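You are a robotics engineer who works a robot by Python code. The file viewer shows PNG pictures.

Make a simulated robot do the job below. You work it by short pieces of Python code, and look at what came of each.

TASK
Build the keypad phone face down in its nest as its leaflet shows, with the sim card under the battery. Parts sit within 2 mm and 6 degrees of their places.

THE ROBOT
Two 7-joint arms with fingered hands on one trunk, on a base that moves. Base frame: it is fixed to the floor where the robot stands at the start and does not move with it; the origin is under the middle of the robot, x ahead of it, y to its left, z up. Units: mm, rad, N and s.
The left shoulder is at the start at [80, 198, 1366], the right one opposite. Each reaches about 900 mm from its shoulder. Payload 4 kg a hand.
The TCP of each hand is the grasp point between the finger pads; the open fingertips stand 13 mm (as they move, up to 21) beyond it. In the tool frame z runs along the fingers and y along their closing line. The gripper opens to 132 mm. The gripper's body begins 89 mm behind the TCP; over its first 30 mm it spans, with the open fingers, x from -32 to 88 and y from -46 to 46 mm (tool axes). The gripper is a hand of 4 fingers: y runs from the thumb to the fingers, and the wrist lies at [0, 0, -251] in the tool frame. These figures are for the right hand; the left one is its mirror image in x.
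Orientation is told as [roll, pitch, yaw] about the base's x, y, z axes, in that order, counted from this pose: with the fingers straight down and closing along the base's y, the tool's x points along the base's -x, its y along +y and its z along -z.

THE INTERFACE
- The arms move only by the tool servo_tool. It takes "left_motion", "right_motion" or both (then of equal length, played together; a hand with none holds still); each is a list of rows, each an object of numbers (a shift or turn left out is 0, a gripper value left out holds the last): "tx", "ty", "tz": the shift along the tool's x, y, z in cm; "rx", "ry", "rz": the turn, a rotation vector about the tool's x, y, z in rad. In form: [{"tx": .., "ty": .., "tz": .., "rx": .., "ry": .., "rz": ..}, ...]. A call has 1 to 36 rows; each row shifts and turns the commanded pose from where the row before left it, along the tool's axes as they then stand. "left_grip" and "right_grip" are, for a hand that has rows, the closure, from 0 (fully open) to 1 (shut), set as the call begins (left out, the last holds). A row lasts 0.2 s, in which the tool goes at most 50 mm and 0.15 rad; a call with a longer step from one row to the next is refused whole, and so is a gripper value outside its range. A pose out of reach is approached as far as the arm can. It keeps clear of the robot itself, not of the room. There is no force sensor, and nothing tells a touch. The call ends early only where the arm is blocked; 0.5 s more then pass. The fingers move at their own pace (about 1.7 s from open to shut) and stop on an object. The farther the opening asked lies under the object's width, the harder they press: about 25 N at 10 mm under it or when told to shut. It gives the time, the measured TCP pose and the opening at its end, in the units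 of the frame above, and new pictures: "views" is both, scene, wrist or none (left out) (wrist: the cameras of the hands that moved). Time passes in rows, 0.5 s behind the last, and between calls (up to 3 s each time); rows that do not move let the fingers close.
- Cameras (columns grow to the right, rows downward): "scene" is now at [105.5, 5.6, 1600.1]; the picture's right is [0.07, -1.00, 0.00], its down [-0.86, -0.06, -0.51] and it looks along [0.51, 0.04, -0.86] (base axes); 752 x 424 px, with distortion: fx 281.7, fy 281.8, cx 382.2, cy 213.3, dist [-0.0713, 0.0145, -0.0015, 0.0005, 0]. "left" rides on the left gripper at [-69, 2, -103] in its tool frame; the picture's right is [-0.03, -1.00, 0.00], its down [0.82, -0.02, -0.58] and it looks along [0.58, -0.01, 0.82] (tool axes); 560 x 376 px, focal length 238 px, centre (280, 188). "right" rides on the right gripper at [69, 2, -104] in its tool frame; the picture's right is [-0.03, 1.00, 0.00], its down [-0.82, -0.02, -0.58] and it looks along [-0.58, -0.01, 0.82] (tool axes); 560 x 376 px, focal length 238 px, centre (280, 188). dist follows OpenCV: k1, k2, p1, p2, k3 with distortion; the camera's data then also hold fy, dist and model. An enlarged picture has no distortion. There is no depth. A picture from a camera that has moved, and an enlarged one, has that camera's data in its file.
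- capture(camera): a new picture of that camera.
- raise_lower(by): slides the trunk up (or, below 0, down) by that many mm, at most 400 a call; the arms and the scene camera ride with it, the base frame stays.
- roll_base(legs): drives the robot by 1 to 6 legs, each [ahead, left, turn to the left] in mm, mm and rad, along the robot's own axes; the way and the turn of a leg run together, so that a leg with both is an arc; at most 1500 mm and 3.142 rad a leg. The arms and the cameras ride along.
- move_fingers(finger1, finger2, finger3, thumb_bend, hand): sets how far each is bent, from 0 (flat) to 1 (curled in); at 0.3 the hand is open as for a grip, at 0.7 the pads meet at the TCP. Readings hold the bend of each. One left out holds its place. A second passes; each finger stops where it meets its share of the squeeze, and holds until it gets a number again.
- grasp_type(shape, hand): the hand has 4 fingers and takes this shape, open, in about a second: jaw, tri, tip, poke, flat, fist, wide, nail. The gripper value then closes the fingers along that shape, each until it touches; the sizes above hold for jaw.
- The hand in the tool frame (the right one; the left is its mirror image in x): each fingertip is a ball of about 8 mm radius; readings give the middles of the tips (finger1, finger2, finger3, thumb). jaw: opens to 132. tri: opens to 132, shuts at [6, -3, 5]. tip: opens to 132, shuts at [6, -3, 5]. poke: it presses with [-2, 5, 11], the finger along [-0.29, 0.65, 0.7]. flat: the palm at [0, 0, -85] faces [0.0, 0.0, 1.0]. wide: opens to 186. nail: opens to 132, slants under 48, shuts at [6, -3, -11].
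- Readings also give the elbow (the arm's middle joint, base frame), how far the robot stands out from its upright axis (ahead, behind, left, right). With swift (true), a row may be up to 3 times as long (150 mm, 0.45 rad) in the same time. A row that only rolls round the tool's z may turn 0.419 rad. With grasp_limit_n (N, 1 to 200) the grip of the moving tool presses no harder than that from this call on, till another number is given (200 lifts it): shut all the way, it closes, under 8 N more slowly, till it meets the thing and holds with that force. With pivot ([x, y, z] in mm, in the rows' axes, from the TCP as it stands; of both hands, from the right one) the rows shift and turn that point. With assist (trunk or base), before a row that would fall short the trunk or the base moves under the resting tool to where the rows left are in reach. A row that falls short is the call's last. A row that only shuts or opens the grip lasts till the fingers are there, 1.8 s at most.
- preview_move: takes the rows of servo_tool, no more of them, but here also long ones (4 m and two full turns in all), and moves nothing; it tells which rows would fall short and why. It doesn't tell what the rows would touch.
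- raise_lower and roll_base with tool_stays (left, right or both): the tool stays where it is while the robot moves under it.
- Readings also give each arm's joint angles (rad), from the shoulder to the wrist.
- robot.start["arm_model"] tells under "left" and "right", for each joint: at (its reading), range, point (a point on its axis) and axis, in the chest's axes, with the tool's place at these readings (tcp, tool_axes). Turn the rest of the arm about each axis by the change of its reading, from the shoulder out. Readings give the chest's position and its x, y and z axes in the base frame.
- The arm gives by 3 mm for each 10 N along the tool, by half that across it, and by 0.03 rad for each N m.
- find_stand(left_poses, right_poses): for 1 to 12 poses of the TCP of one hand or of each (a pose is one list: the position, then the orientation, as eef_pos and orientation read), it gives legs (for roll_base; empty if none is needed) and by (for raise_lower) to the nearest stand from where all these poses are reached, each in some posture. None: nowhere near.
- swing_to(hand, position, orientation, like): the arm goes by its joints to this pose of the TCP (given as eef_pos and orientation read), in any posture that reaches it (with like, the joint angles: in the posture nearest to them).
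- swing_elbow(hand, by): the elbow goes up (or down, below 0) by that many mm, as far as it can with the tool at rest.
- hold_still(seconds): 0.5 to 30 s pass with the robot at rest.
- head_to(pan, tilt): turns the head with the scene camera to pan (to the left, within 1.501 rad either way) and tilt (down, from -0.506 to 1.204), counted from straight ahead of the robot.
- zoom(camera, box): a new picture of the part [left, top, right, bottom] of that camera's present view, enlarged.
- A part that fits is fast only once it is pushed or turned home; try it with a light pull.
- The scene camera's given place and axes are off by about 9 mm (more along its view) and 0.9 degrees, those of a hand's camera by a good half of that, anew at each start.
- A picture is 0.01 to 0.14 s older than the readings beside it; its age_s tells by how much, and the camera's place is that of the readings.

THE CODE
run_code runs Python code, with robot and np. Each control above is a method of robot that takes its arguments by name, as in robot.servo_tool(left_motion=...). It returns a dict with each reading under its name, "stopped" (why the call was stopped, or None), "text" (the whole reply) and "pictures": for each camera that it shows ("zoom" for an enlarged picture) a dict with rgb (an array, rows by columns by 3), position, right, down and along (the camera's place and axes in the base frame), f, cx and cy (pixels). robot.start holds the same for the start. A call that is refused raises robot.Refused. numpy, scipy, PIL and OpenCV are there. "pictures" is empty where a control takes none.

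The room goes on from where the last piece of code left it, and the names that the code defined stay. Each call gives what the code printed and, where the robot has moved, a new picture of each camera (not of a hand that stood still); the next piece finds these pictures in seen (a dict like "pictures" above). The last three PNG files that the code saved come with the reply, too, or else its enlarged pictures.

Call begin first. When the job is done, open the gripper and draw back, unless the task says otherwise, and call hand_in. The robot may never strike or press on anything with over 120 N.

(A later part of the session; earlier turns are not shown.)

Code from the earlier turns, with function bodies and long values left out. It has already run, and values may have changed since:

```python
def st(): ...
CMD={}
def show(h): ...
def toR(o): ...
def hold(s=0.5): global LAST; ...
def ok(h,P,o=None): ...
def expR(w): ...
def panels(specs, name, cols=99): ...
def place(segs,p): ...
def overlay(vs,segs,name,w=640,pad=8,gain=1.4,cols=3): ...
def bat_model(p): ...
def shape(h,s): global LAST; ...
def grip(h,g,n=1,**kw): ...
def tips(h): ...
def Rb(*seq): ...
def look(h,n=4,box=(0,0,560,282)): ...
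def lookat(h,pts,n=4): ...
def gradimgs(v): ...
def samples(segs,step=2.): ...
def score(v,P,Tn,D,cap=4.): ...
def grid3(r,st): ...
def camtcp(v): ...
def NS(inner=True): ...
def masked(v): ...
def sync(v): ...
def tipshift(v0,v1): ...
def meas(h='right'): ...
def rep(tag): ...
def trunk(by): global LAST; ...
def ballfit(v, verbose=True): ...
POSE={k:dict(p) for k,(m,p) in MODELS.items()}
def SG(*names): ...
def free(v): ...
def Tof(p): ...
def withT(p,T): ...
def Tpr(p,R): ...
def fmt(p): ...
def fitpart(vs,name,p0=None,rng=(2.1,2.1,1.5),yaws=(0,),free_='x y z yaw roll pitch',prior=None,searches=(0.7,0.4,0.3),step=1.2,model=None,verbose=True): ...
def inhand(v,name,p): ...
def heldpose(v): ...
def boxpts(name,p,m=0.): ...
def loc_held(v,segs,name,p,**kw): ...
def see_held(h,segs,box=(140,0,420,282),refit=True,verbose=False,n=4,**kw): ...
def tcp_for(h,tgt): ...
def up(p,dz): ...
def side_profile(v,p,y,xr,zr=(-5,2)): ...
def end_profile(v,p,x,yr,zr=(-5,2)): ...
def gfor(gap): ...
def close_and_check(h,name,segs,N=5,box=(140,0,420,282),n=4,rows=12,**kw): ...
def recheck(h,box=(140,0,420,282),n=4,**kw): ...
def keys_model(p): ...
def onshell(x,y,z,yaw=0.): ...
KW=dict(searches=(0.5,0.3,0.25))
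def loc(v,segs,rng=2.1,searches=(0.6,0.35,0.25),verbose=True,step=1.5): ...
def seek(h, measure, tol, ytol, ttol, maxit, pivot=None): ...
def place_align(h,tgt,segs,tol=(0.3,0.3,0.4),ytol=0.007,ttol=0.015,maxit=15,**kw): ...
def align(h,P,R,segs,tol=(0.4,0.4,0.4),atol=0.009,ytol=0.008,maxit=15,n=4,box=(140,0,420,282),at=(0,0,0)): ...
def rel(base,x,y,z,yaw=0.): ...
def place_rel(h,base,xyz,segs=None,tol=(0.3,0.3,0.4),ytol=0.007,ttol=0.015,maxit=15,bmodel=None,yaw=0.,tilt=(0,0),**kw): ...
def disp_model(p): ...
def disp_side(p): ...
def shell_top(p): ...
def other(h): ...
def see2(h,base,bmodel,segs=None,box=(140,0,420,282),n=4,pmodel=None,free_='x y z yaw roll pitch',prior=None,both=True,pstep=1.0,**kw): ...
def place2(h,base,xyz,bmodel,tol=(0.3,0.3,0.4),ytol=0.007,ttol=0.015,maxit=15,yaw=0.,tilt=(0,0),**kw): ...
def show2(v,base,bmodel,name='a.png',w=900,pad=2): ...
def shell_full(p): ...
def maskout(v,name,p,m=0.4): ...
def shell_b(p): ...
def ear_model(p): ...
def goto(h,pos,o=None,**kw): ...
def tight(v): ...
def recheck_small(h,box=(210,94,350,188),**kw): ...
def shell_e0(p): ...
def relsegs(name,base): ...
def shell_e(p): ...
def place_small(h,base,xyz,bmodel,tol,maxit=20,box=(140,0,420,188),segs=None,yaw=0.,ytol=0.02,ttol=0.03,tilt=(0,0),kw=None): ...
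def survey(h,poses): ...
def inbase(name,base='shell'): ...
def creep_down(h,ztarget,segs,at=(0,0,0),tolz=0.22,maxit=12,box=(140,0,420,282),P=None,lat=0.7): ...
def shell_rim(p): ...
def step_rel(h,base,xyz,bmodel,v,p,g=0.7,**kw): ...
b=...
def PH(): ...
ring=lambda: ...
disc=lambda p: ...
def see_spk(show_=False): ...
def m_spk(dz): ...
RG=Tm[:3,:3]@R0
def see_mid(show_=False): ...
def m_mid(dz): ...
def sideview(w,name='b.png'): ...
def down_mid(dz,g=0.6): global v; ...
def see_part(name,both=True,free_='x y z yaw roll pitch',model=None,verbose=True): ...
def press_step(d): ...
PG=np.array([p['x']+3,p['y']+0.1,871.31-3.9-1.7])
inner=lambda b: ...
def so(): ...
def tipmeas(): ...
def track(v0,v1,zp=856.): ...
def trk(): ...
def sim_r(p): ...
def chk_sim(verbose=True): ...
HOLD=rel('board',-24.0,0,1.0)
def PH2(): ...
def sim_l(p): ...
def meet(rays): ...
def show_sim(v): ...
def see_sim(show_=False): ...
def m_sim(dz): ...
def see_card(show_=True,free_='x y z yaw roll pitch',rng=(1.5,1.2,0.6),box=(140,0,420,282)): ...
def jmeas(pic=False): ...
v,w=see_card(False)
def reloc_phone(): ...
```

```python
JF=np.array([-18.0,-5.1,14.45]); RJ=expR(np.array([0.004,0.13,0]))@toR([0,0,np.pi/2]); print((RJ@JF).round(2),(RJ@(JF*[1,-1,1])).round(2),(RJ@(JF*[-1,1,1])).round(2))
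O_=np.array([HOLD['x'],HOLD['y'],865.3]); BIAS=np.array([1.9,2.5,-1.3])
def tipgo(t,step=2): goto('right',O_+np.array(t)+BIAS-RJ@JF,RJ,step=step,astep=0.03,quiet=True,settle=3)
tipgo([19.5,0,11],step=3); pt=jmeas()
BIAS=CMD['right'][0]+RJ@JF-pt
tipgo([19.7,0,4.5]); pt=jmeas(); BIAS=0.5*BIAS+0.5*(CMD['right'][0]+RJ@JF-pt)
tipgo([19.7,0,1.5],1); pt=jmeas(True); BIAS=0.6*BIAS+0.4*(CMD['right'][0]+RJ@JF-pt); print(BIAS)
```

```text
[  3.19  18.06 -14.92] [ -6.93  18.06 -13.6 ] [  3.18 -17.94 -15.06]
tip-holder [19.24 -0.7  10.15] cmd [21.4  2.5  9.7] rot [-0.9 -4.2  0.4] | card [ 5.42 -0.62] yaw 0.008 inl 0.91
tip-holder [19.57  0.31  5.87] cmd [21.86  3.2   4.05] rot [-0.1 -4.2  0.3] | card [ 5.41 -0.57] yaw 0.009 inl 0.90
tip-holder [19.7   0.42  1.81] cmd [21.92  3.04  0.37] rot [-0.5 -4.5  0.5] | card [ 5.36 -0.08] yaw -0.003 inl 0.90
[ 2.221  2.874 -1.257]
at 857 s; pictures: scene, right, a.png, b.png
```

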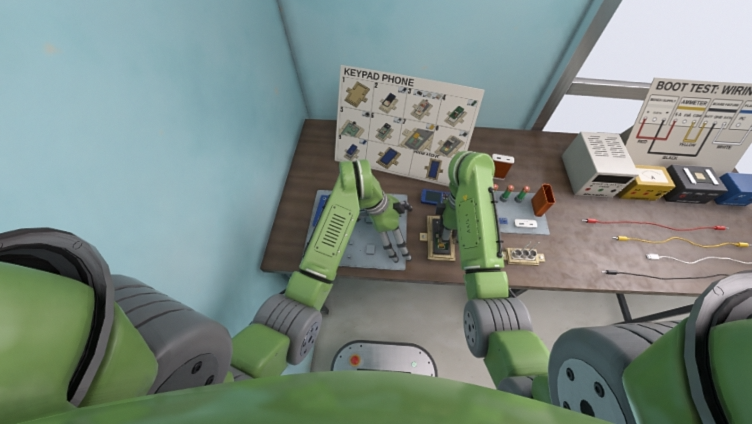

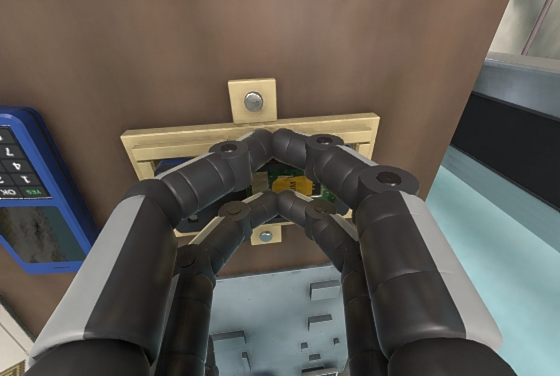

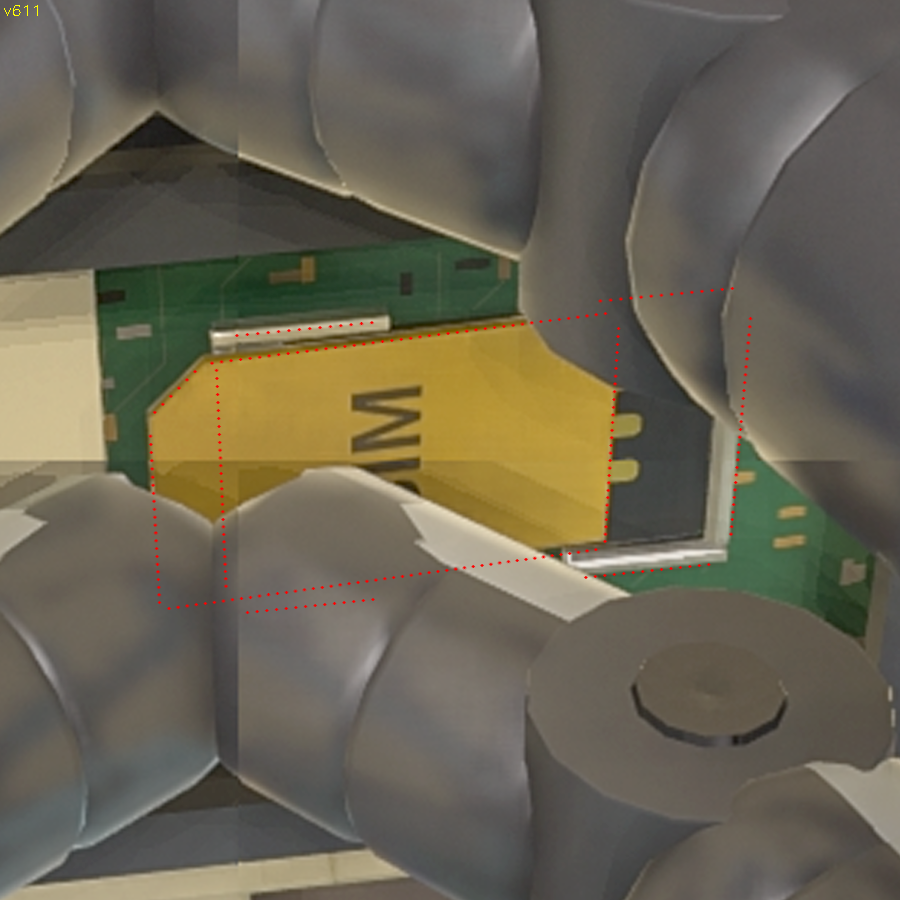

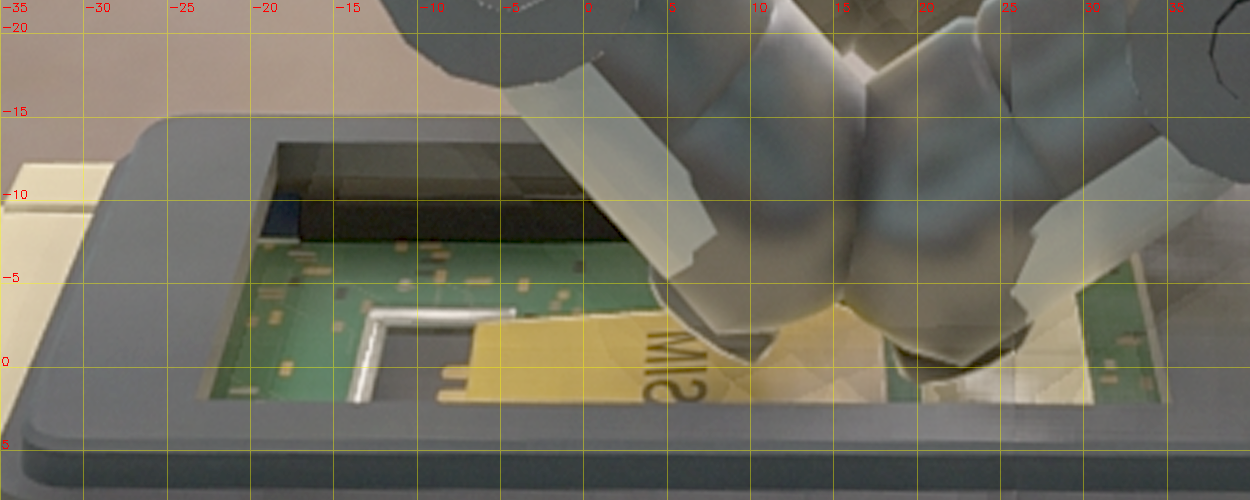

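```python
tipgo([19.9,0.2,-0.5],0.8); pt=jmeas()
e=pt-O_; BIAS[2]+=np.clip(-0.5-e[2],-0.6,0.6)*0.7
tipgo([18.3,0.2,-0.5],0.5); pt=jmeas()
e=pt-O_; BIAS[2]+=np.clip(-0.5-e[2],-0.6,0.6)*0.5
POSE['sim']['x']-=1.2
tipgo([16.8,0.2,-0.5],0.5); pt=jmeas(True)
```

```text
tip-holder [21.22  1.28 -0.33] cmd [22.12  3.07 -1.76] rot [-0.3 -4.3  0.5] | card [ 5.47 -0.56] yaw 0.012 inl 0.88
tip-holder [19.23  0.44 -0.39] cmd [20.52  3.07 -1.87] rot [-1.2 -4.1  0.4] | card [ 5.24 -0.57] yaw 0.009 inl 0.87
tip-holder [17.57 -0.01 -0.87] cmd [19.02  3.07 -1.93] rot [-0.8 -4.6  0.3] | card [ 3.56 -0.18] yaw -0.005 inl 0.85
at 862 s; pictures: scene, a.png, b.png
```

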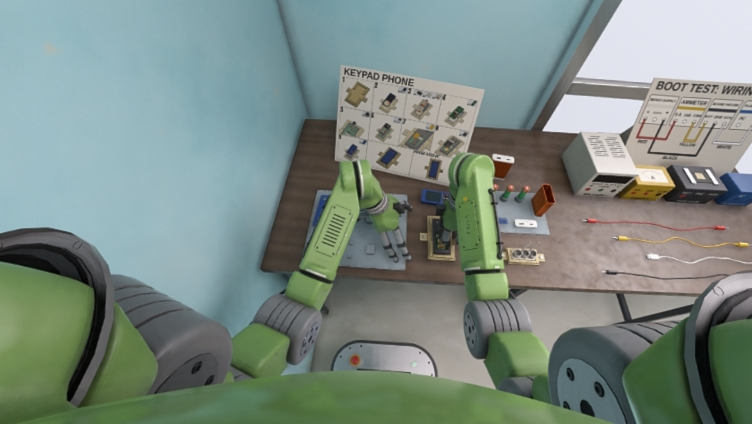

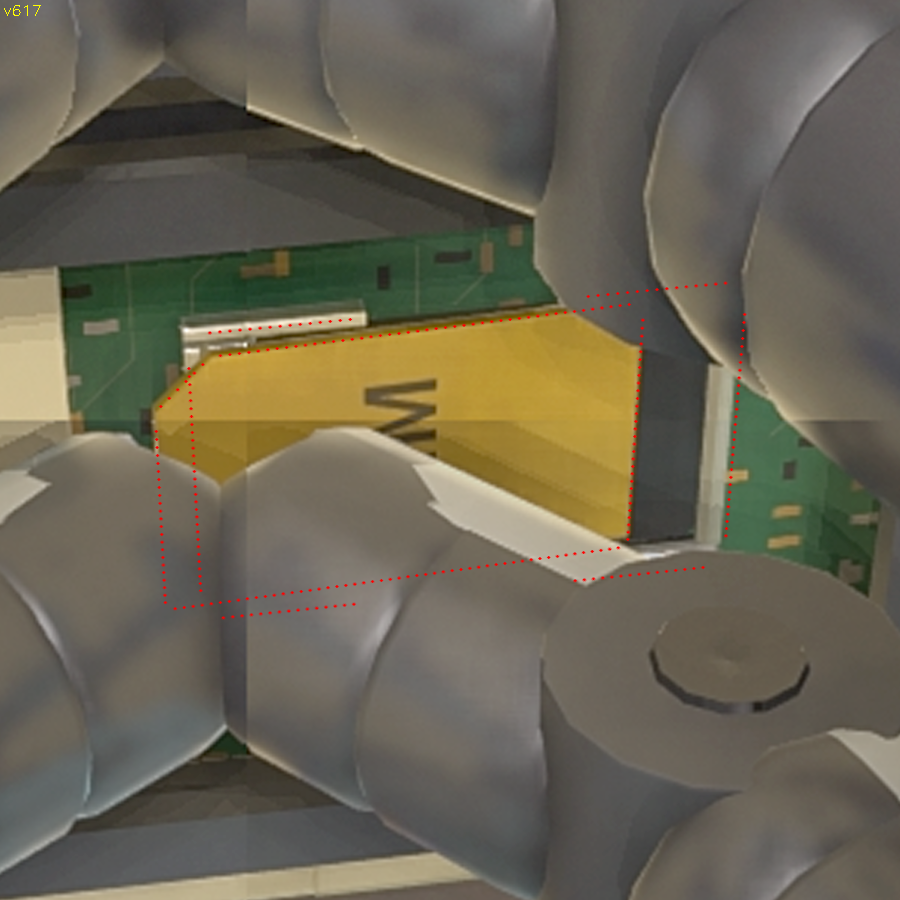

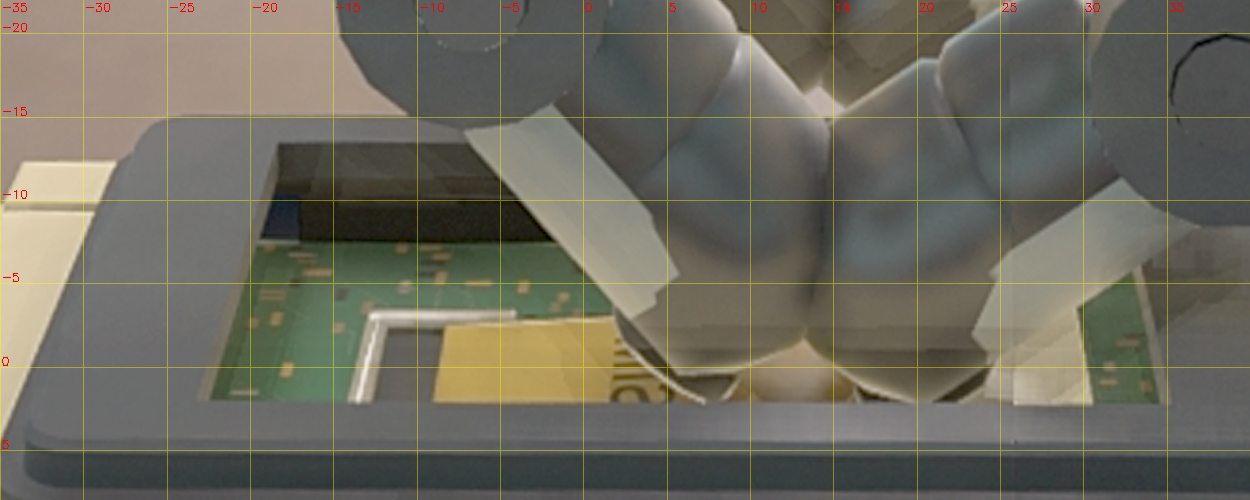

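```python
BIAS=np.array([1.45,2.87,-1.3])
POSE['sim']['x']-=1.6; tipgo([15.9,0.2,-0.55],0.5); pt=jmeas()
POSE['sim']['x']=HOLD['x']+0.8; tipgo([14.8,0.2,-0.55],0.5); pt=jmeas(True)
```

```text
tip-holder [15.36  0.43 -0.19] cmd [17.35  3.07 -1.85] rot [-0.1 -4.2  0.6] | card [ 2.37 -0.19] yaw -0.043 inl 0.88
tip-holder [13.54  0.74  0.68] cmd [16.25  3.07 -1.85] rot [ 0.5 -3.8  0.7] | card [ 0.02 -0.18] yaw -0.044 inl 0.89
at 864 s; pictures: scene, right, a.png, b.png
```

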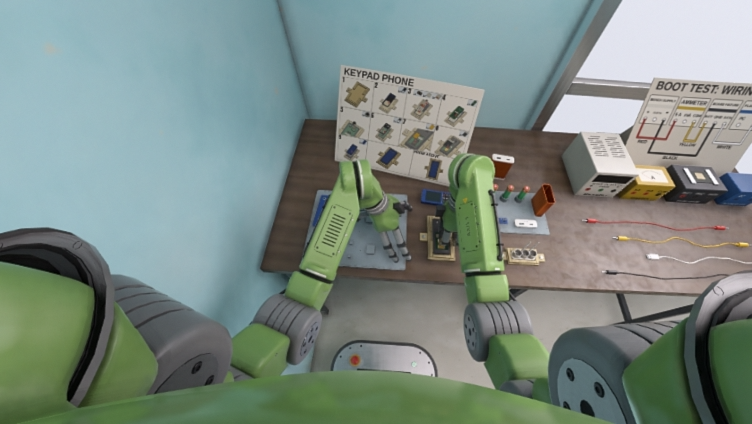

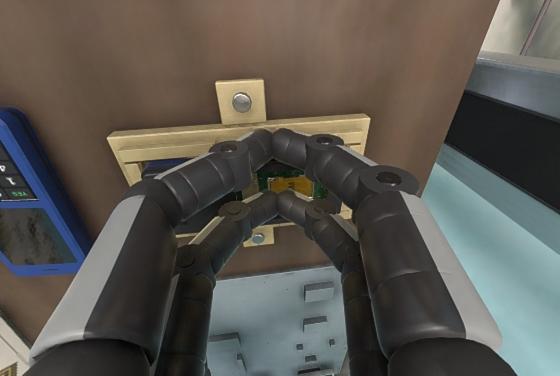

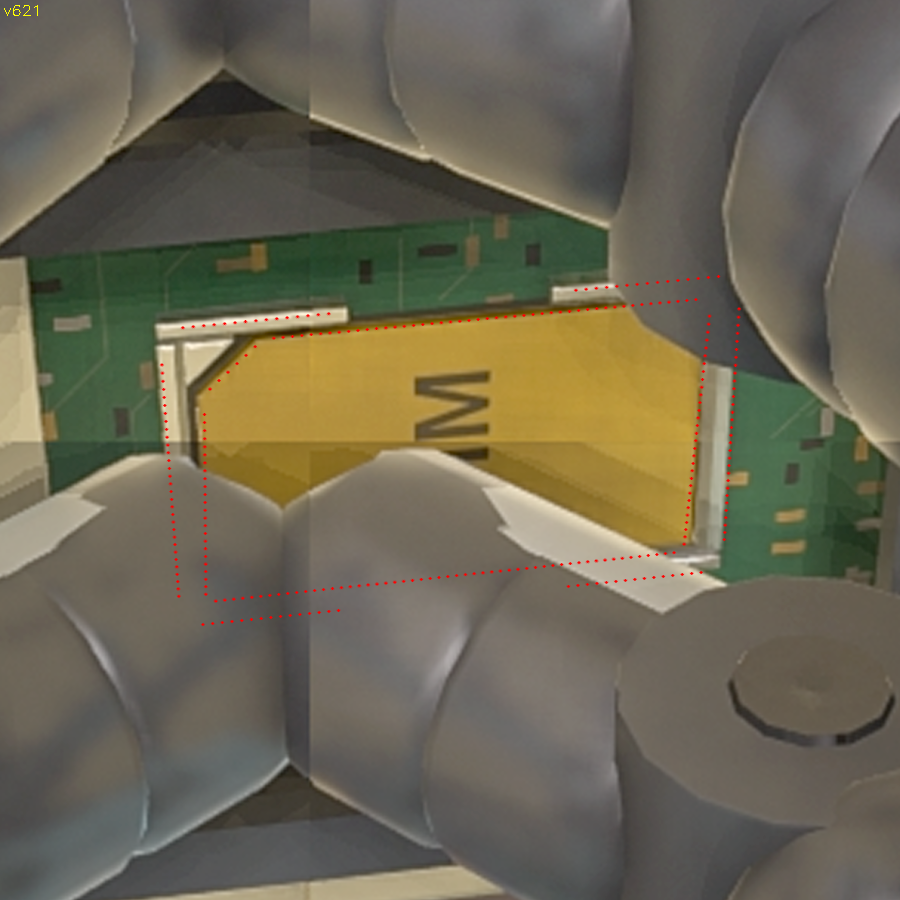

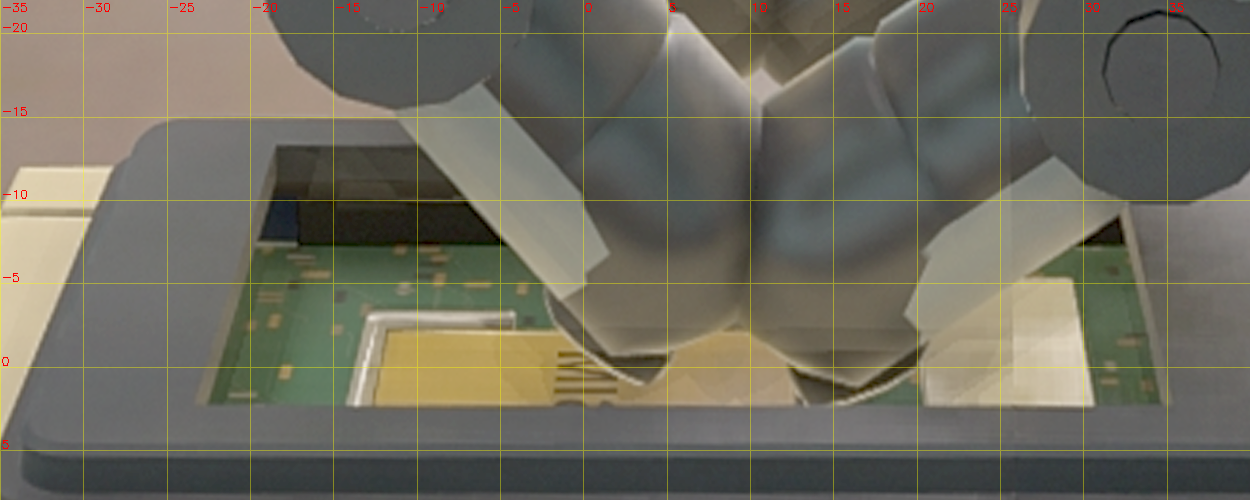

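```python
goto('right',CMD['right'][0]+[0,0,18],step=3,quiet=True)
goto('right',[501,-170,905],[0,0,np.pi/2],step=6,astep=0.04,quiet=True,settle=3)
POSE['sim'].update(x=HOLD['x'],y=HOLD['y'],z=864.1,yaw=0,pitch=0,roll=0)
v,w=see_card()
panels([dict(v=v,c=(HOLD['x']+3,HOLD['y']),z=864.1,size=(50,40),res=0.05,grid=5,gain=1.2),dict(v=w,c=(HOLD['x']+3,HOLD['y']),z=864.1,size=(50,40),res=0.05,grid=5,gain=1.2)],'a.png'); free(v); free(w)
```

```text
right 623 TCP [ 499.04 -171.71  907.11] [0.0031, 0.0029, 1.5707] vs cmd [-1.96 -1.71  2.11] n 502 med 0.039 inl 0.77 drot [ 0.7 -0.2  0.3]
left 624 TCP [508.8  -70.3  904.59] [-0.0007, 0.4512, 1.5718] vs cmd [-1.2  -0.3  -0.41] n 628 med 0.043 inl 0.69 drot [ 0.   0.2 -0.6]
at 868 s; pictures: scene, right, a.png
```

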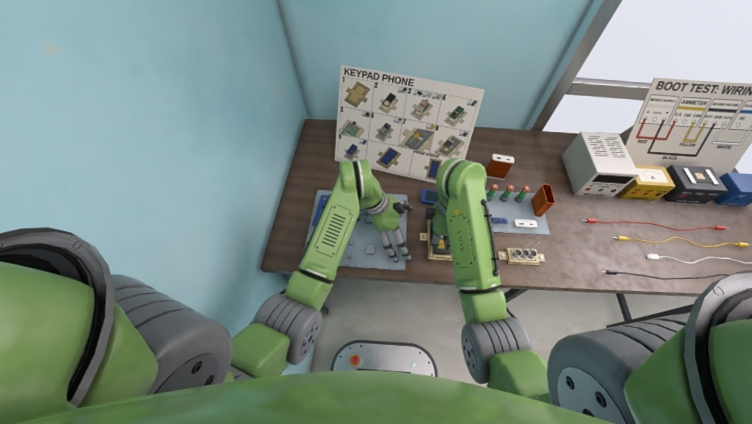

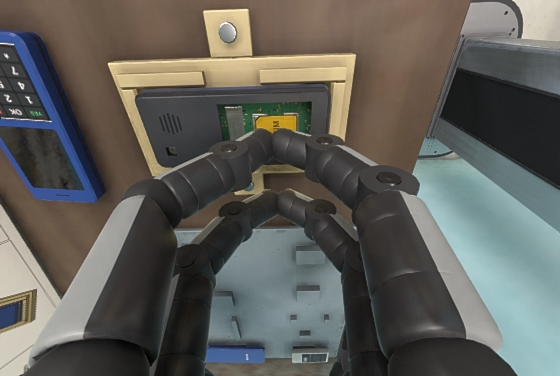

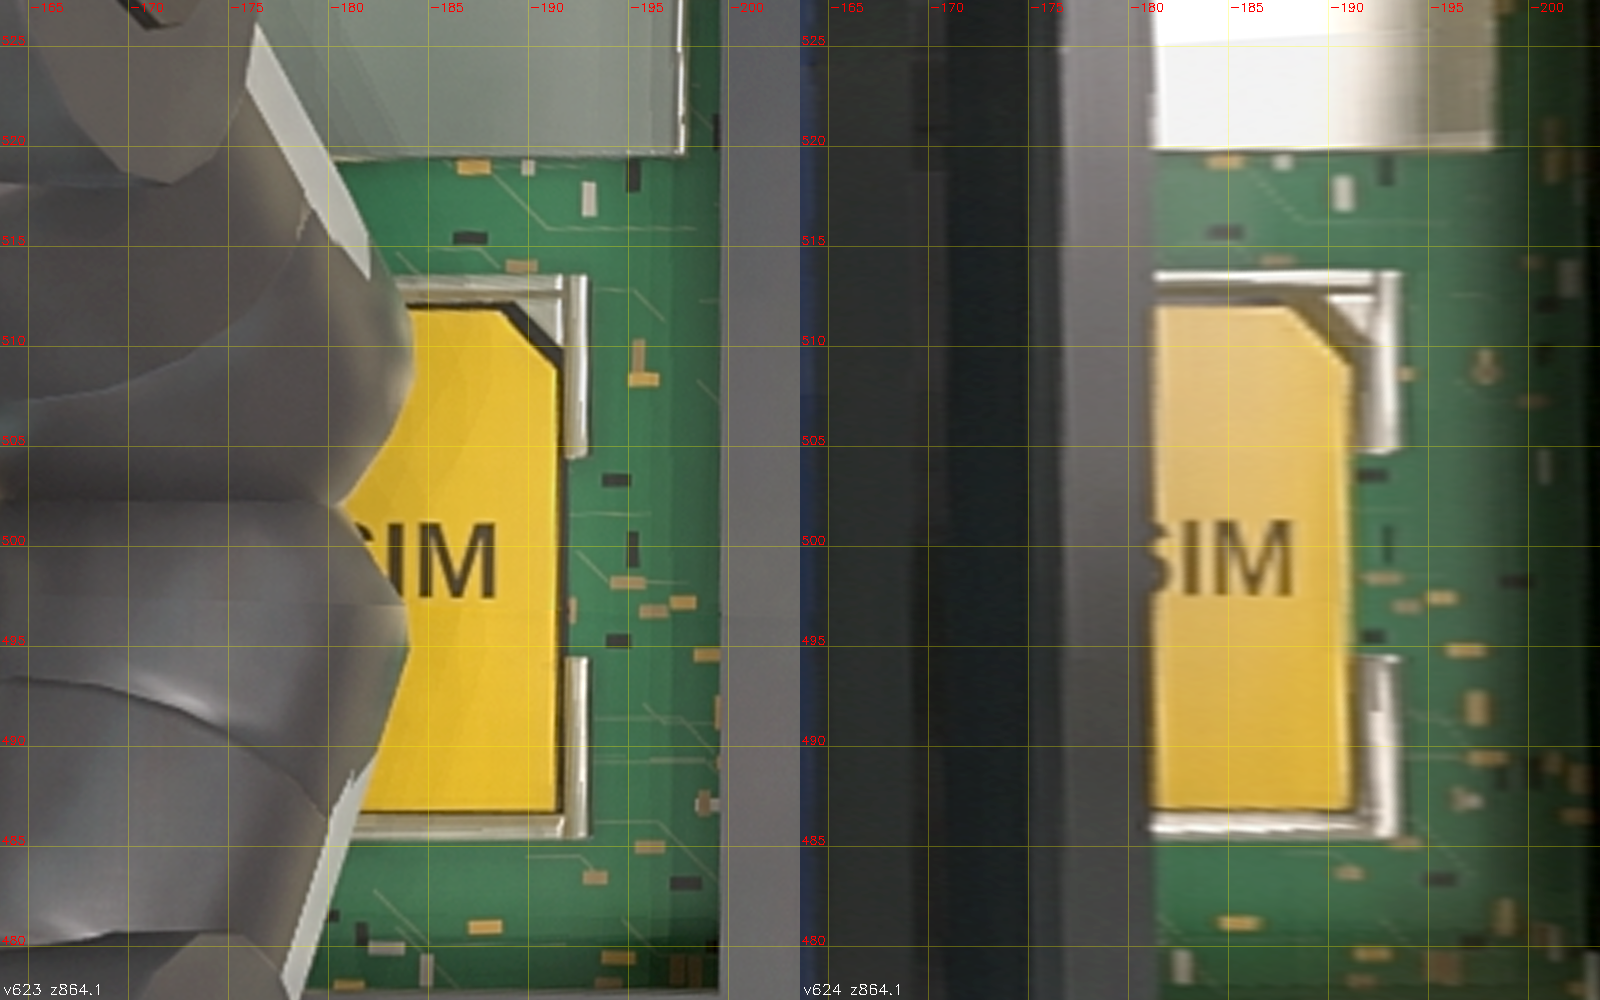

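```python
JF=np.array([-18.0,0,14.45]); RJ=expR(np.array([0.004,0.002,0]))@toR([0,0,np.pi/2]); BIAS=np.array([2.0,2.6,-1.3])
tipgo([0,0,14],6); tipgo([0,0,2],3); pt=jmeas(); BIAS=CMD['right'][0]+RJ@JF-pt
tipgo([0,0,-1.2-2.0],1); pt=jmeas()
tipgo([0,0,20],3)
grip('right',gfor(60),n=8); goto('right',[501,-185,905],[0,0,np.pi/2],step=8,quiet=True,settle=3)
POSE['sim'].update(x=HOLD['x'],y=HOLD['y'],z=864.1,yaw=0,pitch=0,roll=0)
v,w=see_card(); q=fitpart([v],'mid',rng=(0.6,0.6,0),free_='x y yaw',**KW); q=fitpart([v],'board',rng=(0.6,0.6,0),free_='x y yaw',model=inner,**KW)
p=fitpart([v],'sim',rng=(0.6,0.6,0),model=sim_r,step=0.5,searches=(0.3,0.2),free_='x y yaw'); POSE['sim']=p; POSE['board']=q
T=np.linalg.inv(Tof(q))@Tof(p); print('card on board',T[:3,3].round(2))
panels([dict(v=v,c=(HOLD['x']+3,HOLD['y']),z=864.1,size=(50,40),res=0.05,grid=5,gain=1.2),dict(v=w,c=(HOLD['x']+3,HOLD['y']),z=864.1,size=(50,40),res=0.05,grid=5,gain=1.2)],'a.png'); free(v); free(w)
```

```text
tip-holder [-0.55  0.39  2.79] cmd [2.  2.6 0.7] rot [-5.3  0.1 -0.5] | card [-0.41 -0.17] yaw 0.006 inl 0.92
tip-holder [-0.19 -0.45 -1.25] cmd [ 2.55  2.21 -5.29] rot [-3.1 -4.1 -1. ] | card [ 0.44 -0.23] yaw 0.006 inl 0.83
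right 629 TCP [ 498.24 -187.43  906.82] [0.0036, 0.0016, 1.5705] vs cmd [-2.76 -2.43  1.82] n 671 med 0.036 inl 0.76 drot [-1.2 -0.4  1.2]
left 630 TCP [508.72 -70.45 904.44] [-0.0, 0.453, 1.5723] vs cmd [-1.28 -0.45 -0.56] n 666 med 0.054 inl 0.7 drot [-1.8  0.  -1.3]
{'x': 523.15, 'y': -184.05, 'yaw': 0.0007} n 400 med 0.016 inl 0.94
{'x': 523.39, 'y': -184.29, 'yaw': 0.0032} n 93 med 0.031 inl 0.89
{'x': 499.7, 'y': -183.63, 'yaw': -0.004} n 139 med 0.048 inl 0.71
card on board [-23.69   0.74   1.  ]
at 879 s; pictures: scene, right, a.png
```

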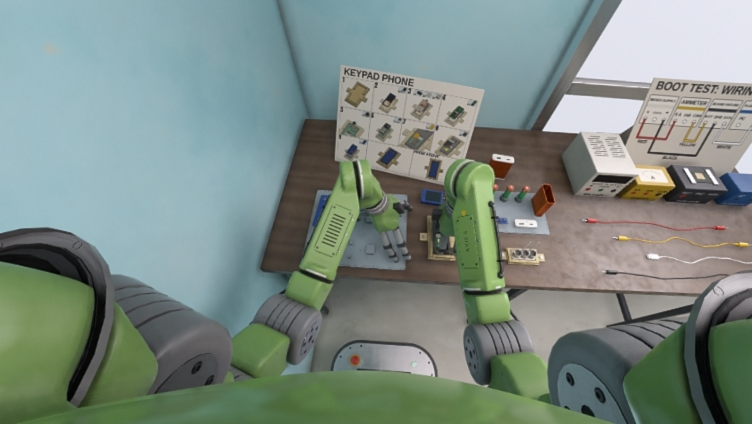

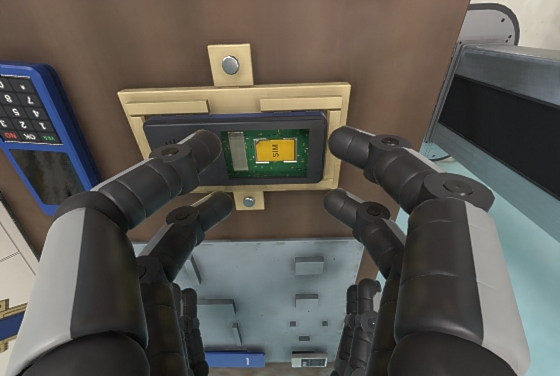

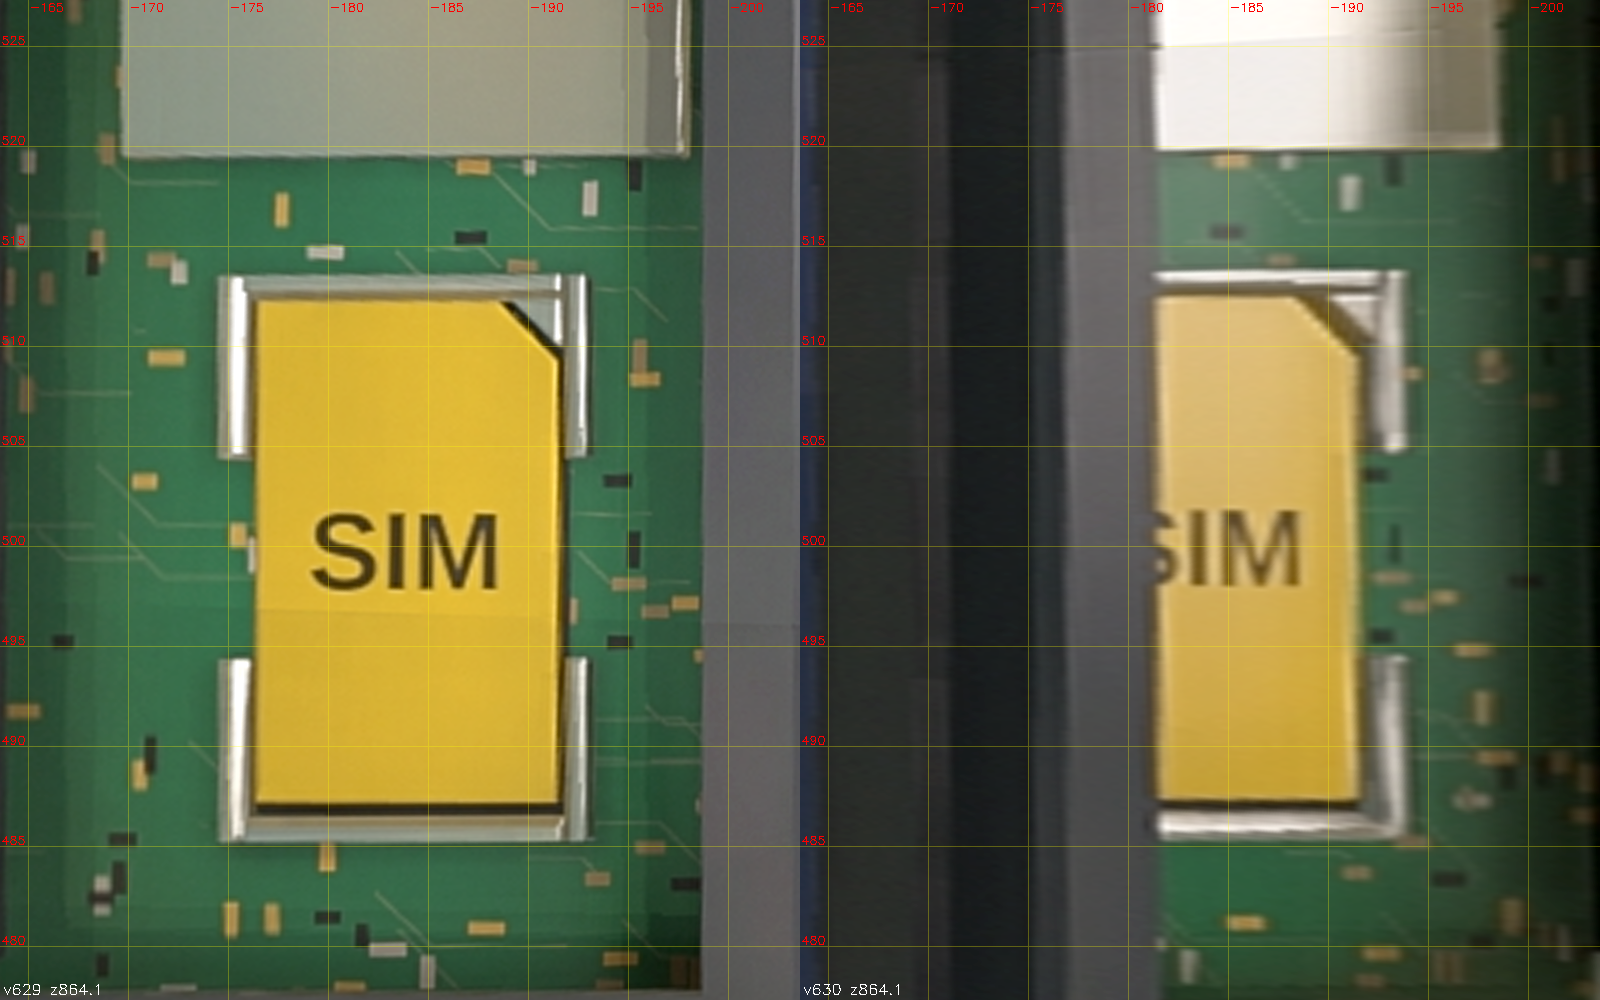

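```python
POSE['board'].update(x=523.4,y=-183.62,yaw=0.002); POSE['mid'].update(x=523.15,y=-184.05,yaw=0.0005,roll=0,pitch=0.002)
goto('left',[545,60,945],Rb(('z',1.57),('x',-0.2)),quiet=True)
goto('left',[580,150,1000],Rb(('z',1.57)),quiet=True)
goto('left',[600,198,1095],Rb(('z',1.57)),quiet=True); goto('left',[600,198,1160],Rb(('z',1.57)),quiet=True); so()
goto('right',[510,-150,930],[0,0,0],quiet=True)
shape('right','nail'); grip('right',gfor(41),n=8,grasp_limit_n=6)
b=POSE['bat']; RG=toR([0,0,b['yaw']]); PG=np.array([b['x'],b['y']+0.1,b['z']-2.0-1.7])
goto('right',[490,40,915],RG,quiet=True); so()
print(ok('right',PG+[0,0,30],RG),ok('right',PG,RG))
```

```text
NOT OK [600, 198, 1160] [[-0.001 -1.     0.   ]
 [-1.     0.001  0.   ]
 [ 0.     0.    -1.   ]] left hand would fall short: row 1, 2 (row 1: joint 3, 6 at its end (1 is at the shoulder); short by 8.0 mm and 0.0 rad; the last pose is in reach with the trunk moved by 50.0 mm; with assist the robot looks for a place from which the rows are in reach)
left fingertips at the last pose, as now bent (base frame): [[523.0, 216.0, 1154.0], [523.0, 180.0, 1154.0], [671.0, 180.0, 1154.0], [671.0, 216.0, 1154.0]]
Traceback (most recent call last):
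  File "code139", line 4, in <module>
    goto('left',[600,198,1095],Rb(('z',1.57)),quiet=True); goto('left',[600,198,1160],Rb(('z',1.57)),quiet=True); so()
                                                           ~~~~^^^^^^^^^^^^^^^^^^^^^^^^^^^^^^^^^^^^^^^^^^^^^^^^^
  File "code69", line 8, in goto
    return _goto(h,pos,o,**kw)
  File "code30", line 6, in goto
    if not ok(h,pos,Rb): raise RuntimeError('not in reach')
                         ^^^^^^^^^^^^^^^^^^^^^^^^^^^^^^^^^^
RuntimeError: not in reach
at 884 s; pictures: scene, left
```

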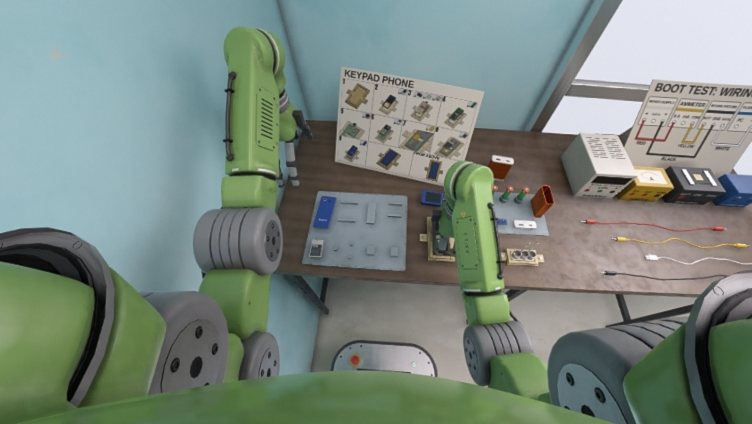

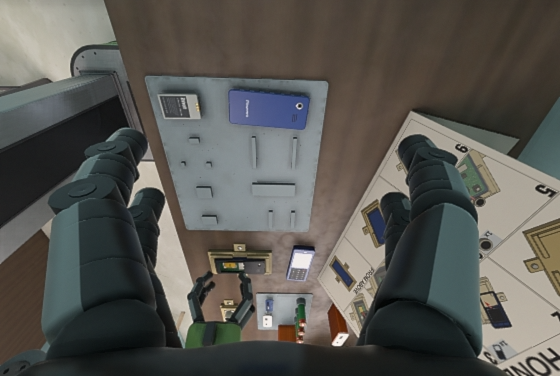

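```python
so()
goto('right',[510,-150,930],[0,0,0],quiet=True)
shape('right','nail'); grip('right',gfor(41),n=8,grasp_limit_n=6)
b=POSE['bat']; RG=toR([0,0,b['yaw']]); PG=np.array([b['x'],b['y']+0.1,b['z']-2.0-1.7])
goto('right',[490,40,905],RG,quiet=True); so()
print(ok('right',PG+[0,0,22],RG),ok('right',PG,RG))
```

```text
elbows [308.1, 173.2, 1242.8] [203.1, -232.8, 1081.8] out [618.0, 275.0, 336.0, 275.0] chest [67.5, -44.2, 1371.4]
elbows [308.1, 173.2, 1242.8] [256.0, -151.4, 1091.8] out [618.0, 275.0, 336.0, 292.0] chest [67.1, -43.4, 1387.1]
True True
at 894 s; pictures: scene, right
```

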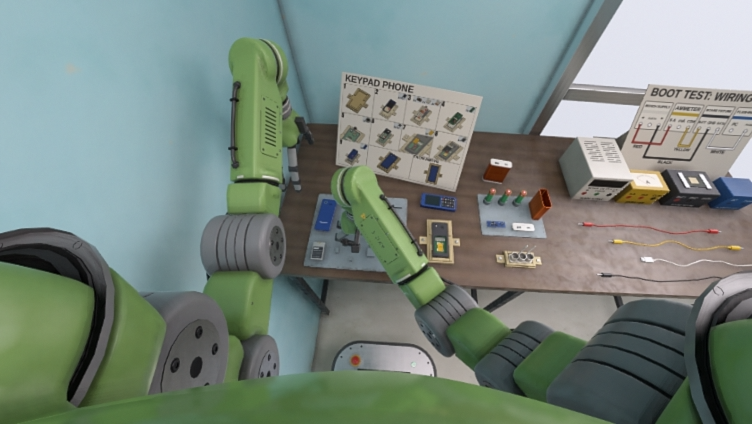

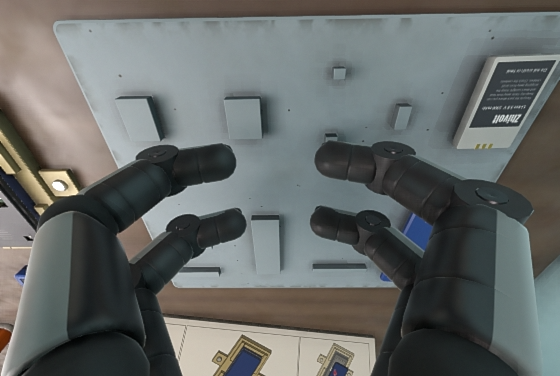

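```python
goto('right',PG+[0,0,22],RG,step=12,quiet=True,settle=3); so(); show('right')
v=look('right',4,(140,0,420,282)); loc(v,SG('bat','cov'),rng=3.6)
overlay([v],SG('bat','cov'),'a.png',w=1000,pad=5); free(v)
```

```text
elbows [306.2, 171.6, 1237.8] [272.9, -77.6, 1119.6] out [618.0, 275.0, 336.0, 291.0] chest [68.1, -43.6, 1380.7]
right [462.9 167.6 885.2] [-0.004 -0.002  0.016] w 33.6 | read-cmd [-0.5 -2.   0.3] [-0.004 -0.002 -0.004]
right 631 TCP [462.05 168.12 885.66] [-0.0049, -0.003, 0.0167] vs cmd [-1.39 -1.49  0.76] n 349 med 0.022 inl 0.88 drot [-0.5  0.7 -0.2]
at 897 s; pictures: scene, right, a.png
```

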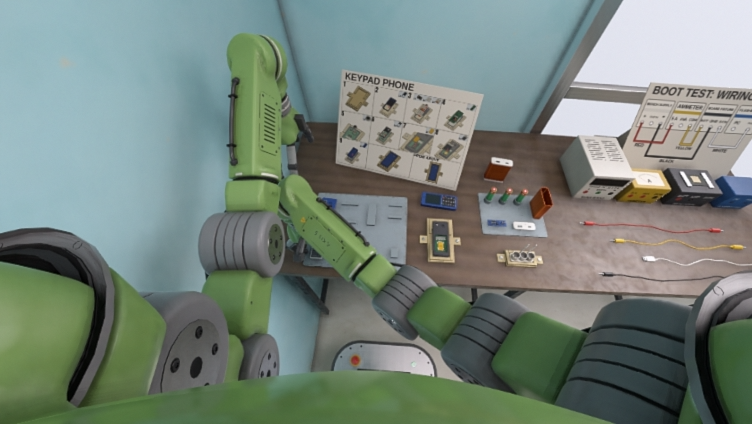

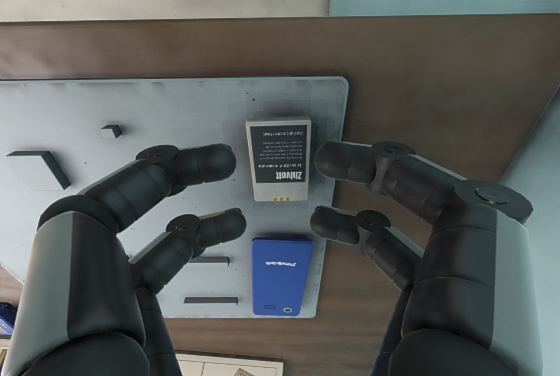

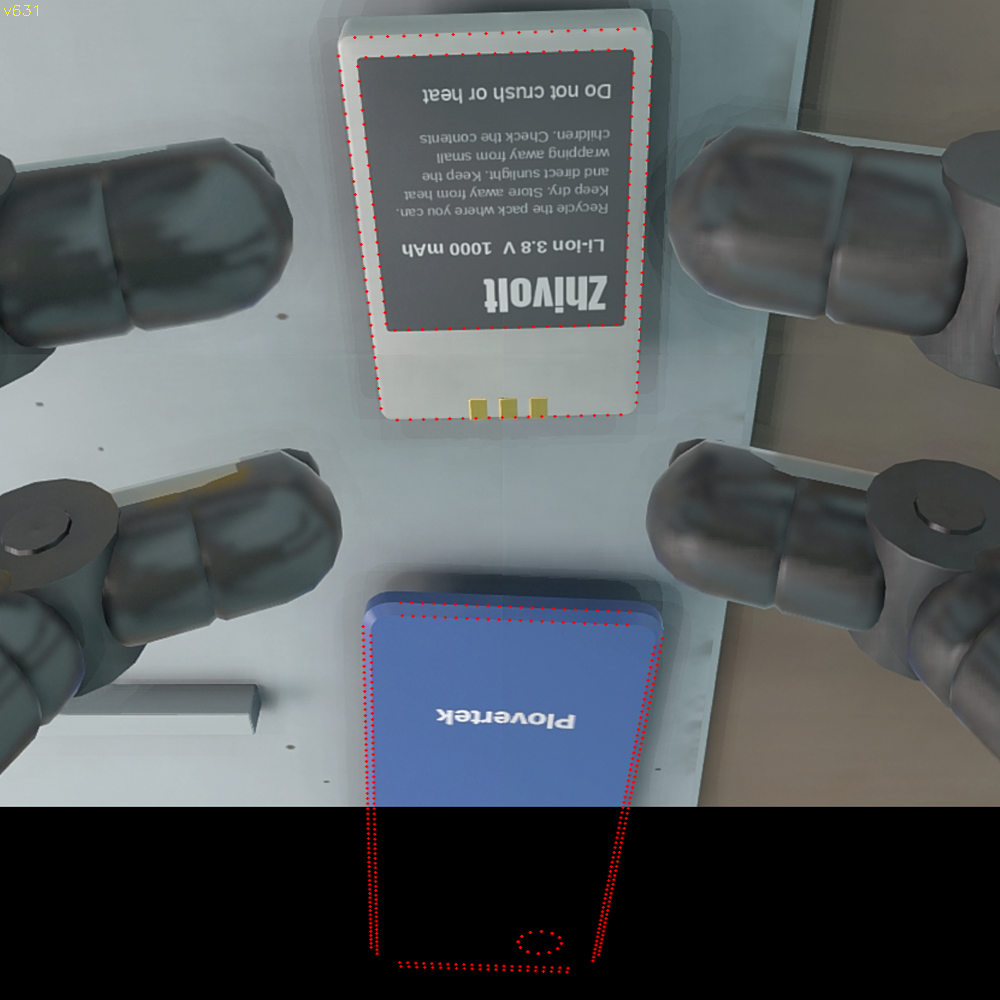

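```python
PG=np.array([b['x'],b['y']+0.1,b['z']-4.1]); SB=SG('bat','cov')
goto('right',CMD['right'][0]+[1.3,1.4,-15],step=5,quiet=True,settle=3)
v=align('right',PG+[0,0,7],RG,SB,tol=(0.9,0.7,1.0))
goto('right',CMD['right'][0]+[0,0,-6.5],step=3,quiet=True,settle=3)
v0=align('right',PG,RG,SB,tol=(1.0,0.4,0.22),atol=0.007,ytol=0.007,maxit=20)
if v0['ok']:
    grip('right',1.0,n=12,grasp_limit_n=6); hold(1); show('right'); print(tips('right'))
    v=look('right',4,(140,0,420,282)); v['t']=v0['t'].copy(); v['R']=v0['R'].copy()
    p=fitpart([v],'bat',rng=(0.9,0.9,0.6),**KW); print('was',fmt(POSE['bat'])); inhand(v,'bat',p); free(v)
    overlay([v],place(bat_model(p),p),'a.png',w=900,pad=8)
```

```text
0 err [ 0.27  0.02 -1.14] [4.6 4.1 2.5] inl 0.84
  1 err [-0.04  0.33  0.11] [-1.9  1.9  2.3] inl 0.84
  0 err [-0.6   0.75  0.36] [-2.2  1.2  2.5] inl 0.80
  1 err [ 0.37 -0.27  0.1 ] [-0.3  0.6 -6.4] inl 0.82
right [464.7 169.8 862.8] [0.    0.    0.027] w 27.5 | read-cmd [ 0.3 -2.   0.2] [-0.002 -0.005  0.002]
[[ 17.7  20.9 -11.4]
 [-18.1  22.2 -10.5]
 [-17.2 -22.  -10. ]
 [ 19.3 -21.6 -10.3]]
{'x': 463.38, 'y': 169.53, 'z': 866.25, 'yaw': 0.0294, 'roll': 0.0053, 'pitch': -0.0017} n 157 med 0.043 inl 0.74
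was xyz 463.44 169.51 866.60 rpy -0.0008 0.0028 0.0195
  in hand [-0.29 -0.36 -3.86] [ 5.  -1.1  3.5]
at 907 s; pictures: scene, right, a.png
```

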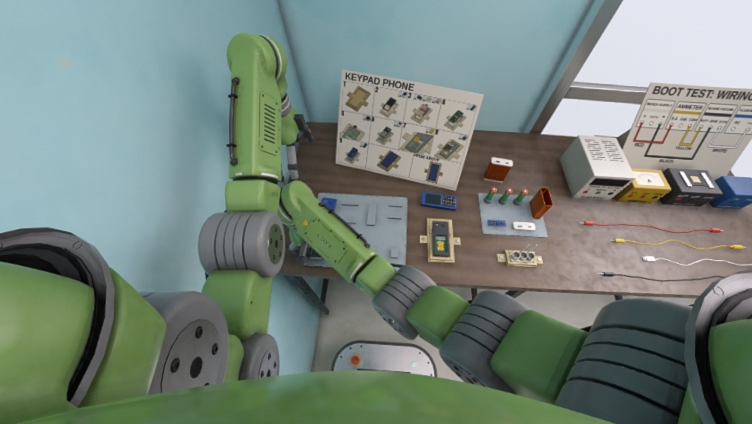

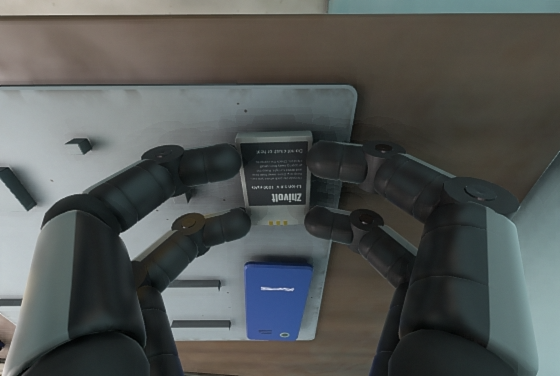

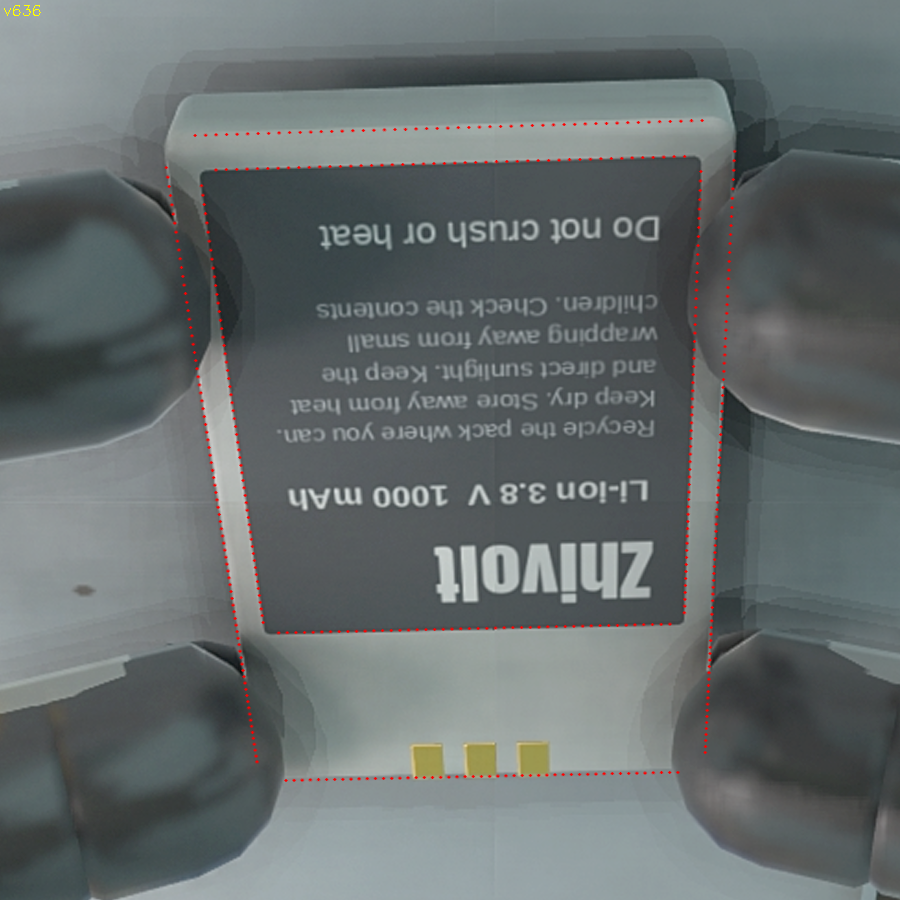

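```python
goto('right',CMD['right'][0]+[0,0,3],step=1.0,quiet=True,settle=3); v,p=recheck('right',**KW); show('right')
hold(2); v,p=recheck('right',**KW); show('right')
overlay([v],place(bat_model(p),p),'a.png',w=800,pad=8)
```

```text
{'x': 463.75, 'y': 169.66, 'z': 870.22, 'yaw': 0.0307, 'roll': 0.0101, 'pitch': -0.0007} n 156 med 0.035 inl 0.73
  in hand [-0.28 -0.41 -3.81] [9.3 0.1 3.6]
right [463.4 170.6 866.1] [0.    0.    0.027] w 27.4 | read-cmd [-1.  -1.2  0.5] [-0.002 -0.005  0.002]
{'x': 463.75, 'y': 169.66, 'z': 870.22, 'yaw': 0.0306, 'roll': 0.0099, 'pitch': -0.0008} n 156 med 0.036 inl 0.74
  in hand [-0.29 -0.41 -3.81] [9.2 0.  3.6]
right [463.4 170.6 866.1] [0.    0.    0.027] w 27.4 | read-cmd [-1.  -1.2  0.5] [-0.002 -0.005  0.002]
at 910 s; pictures: scene, right, a.png
```

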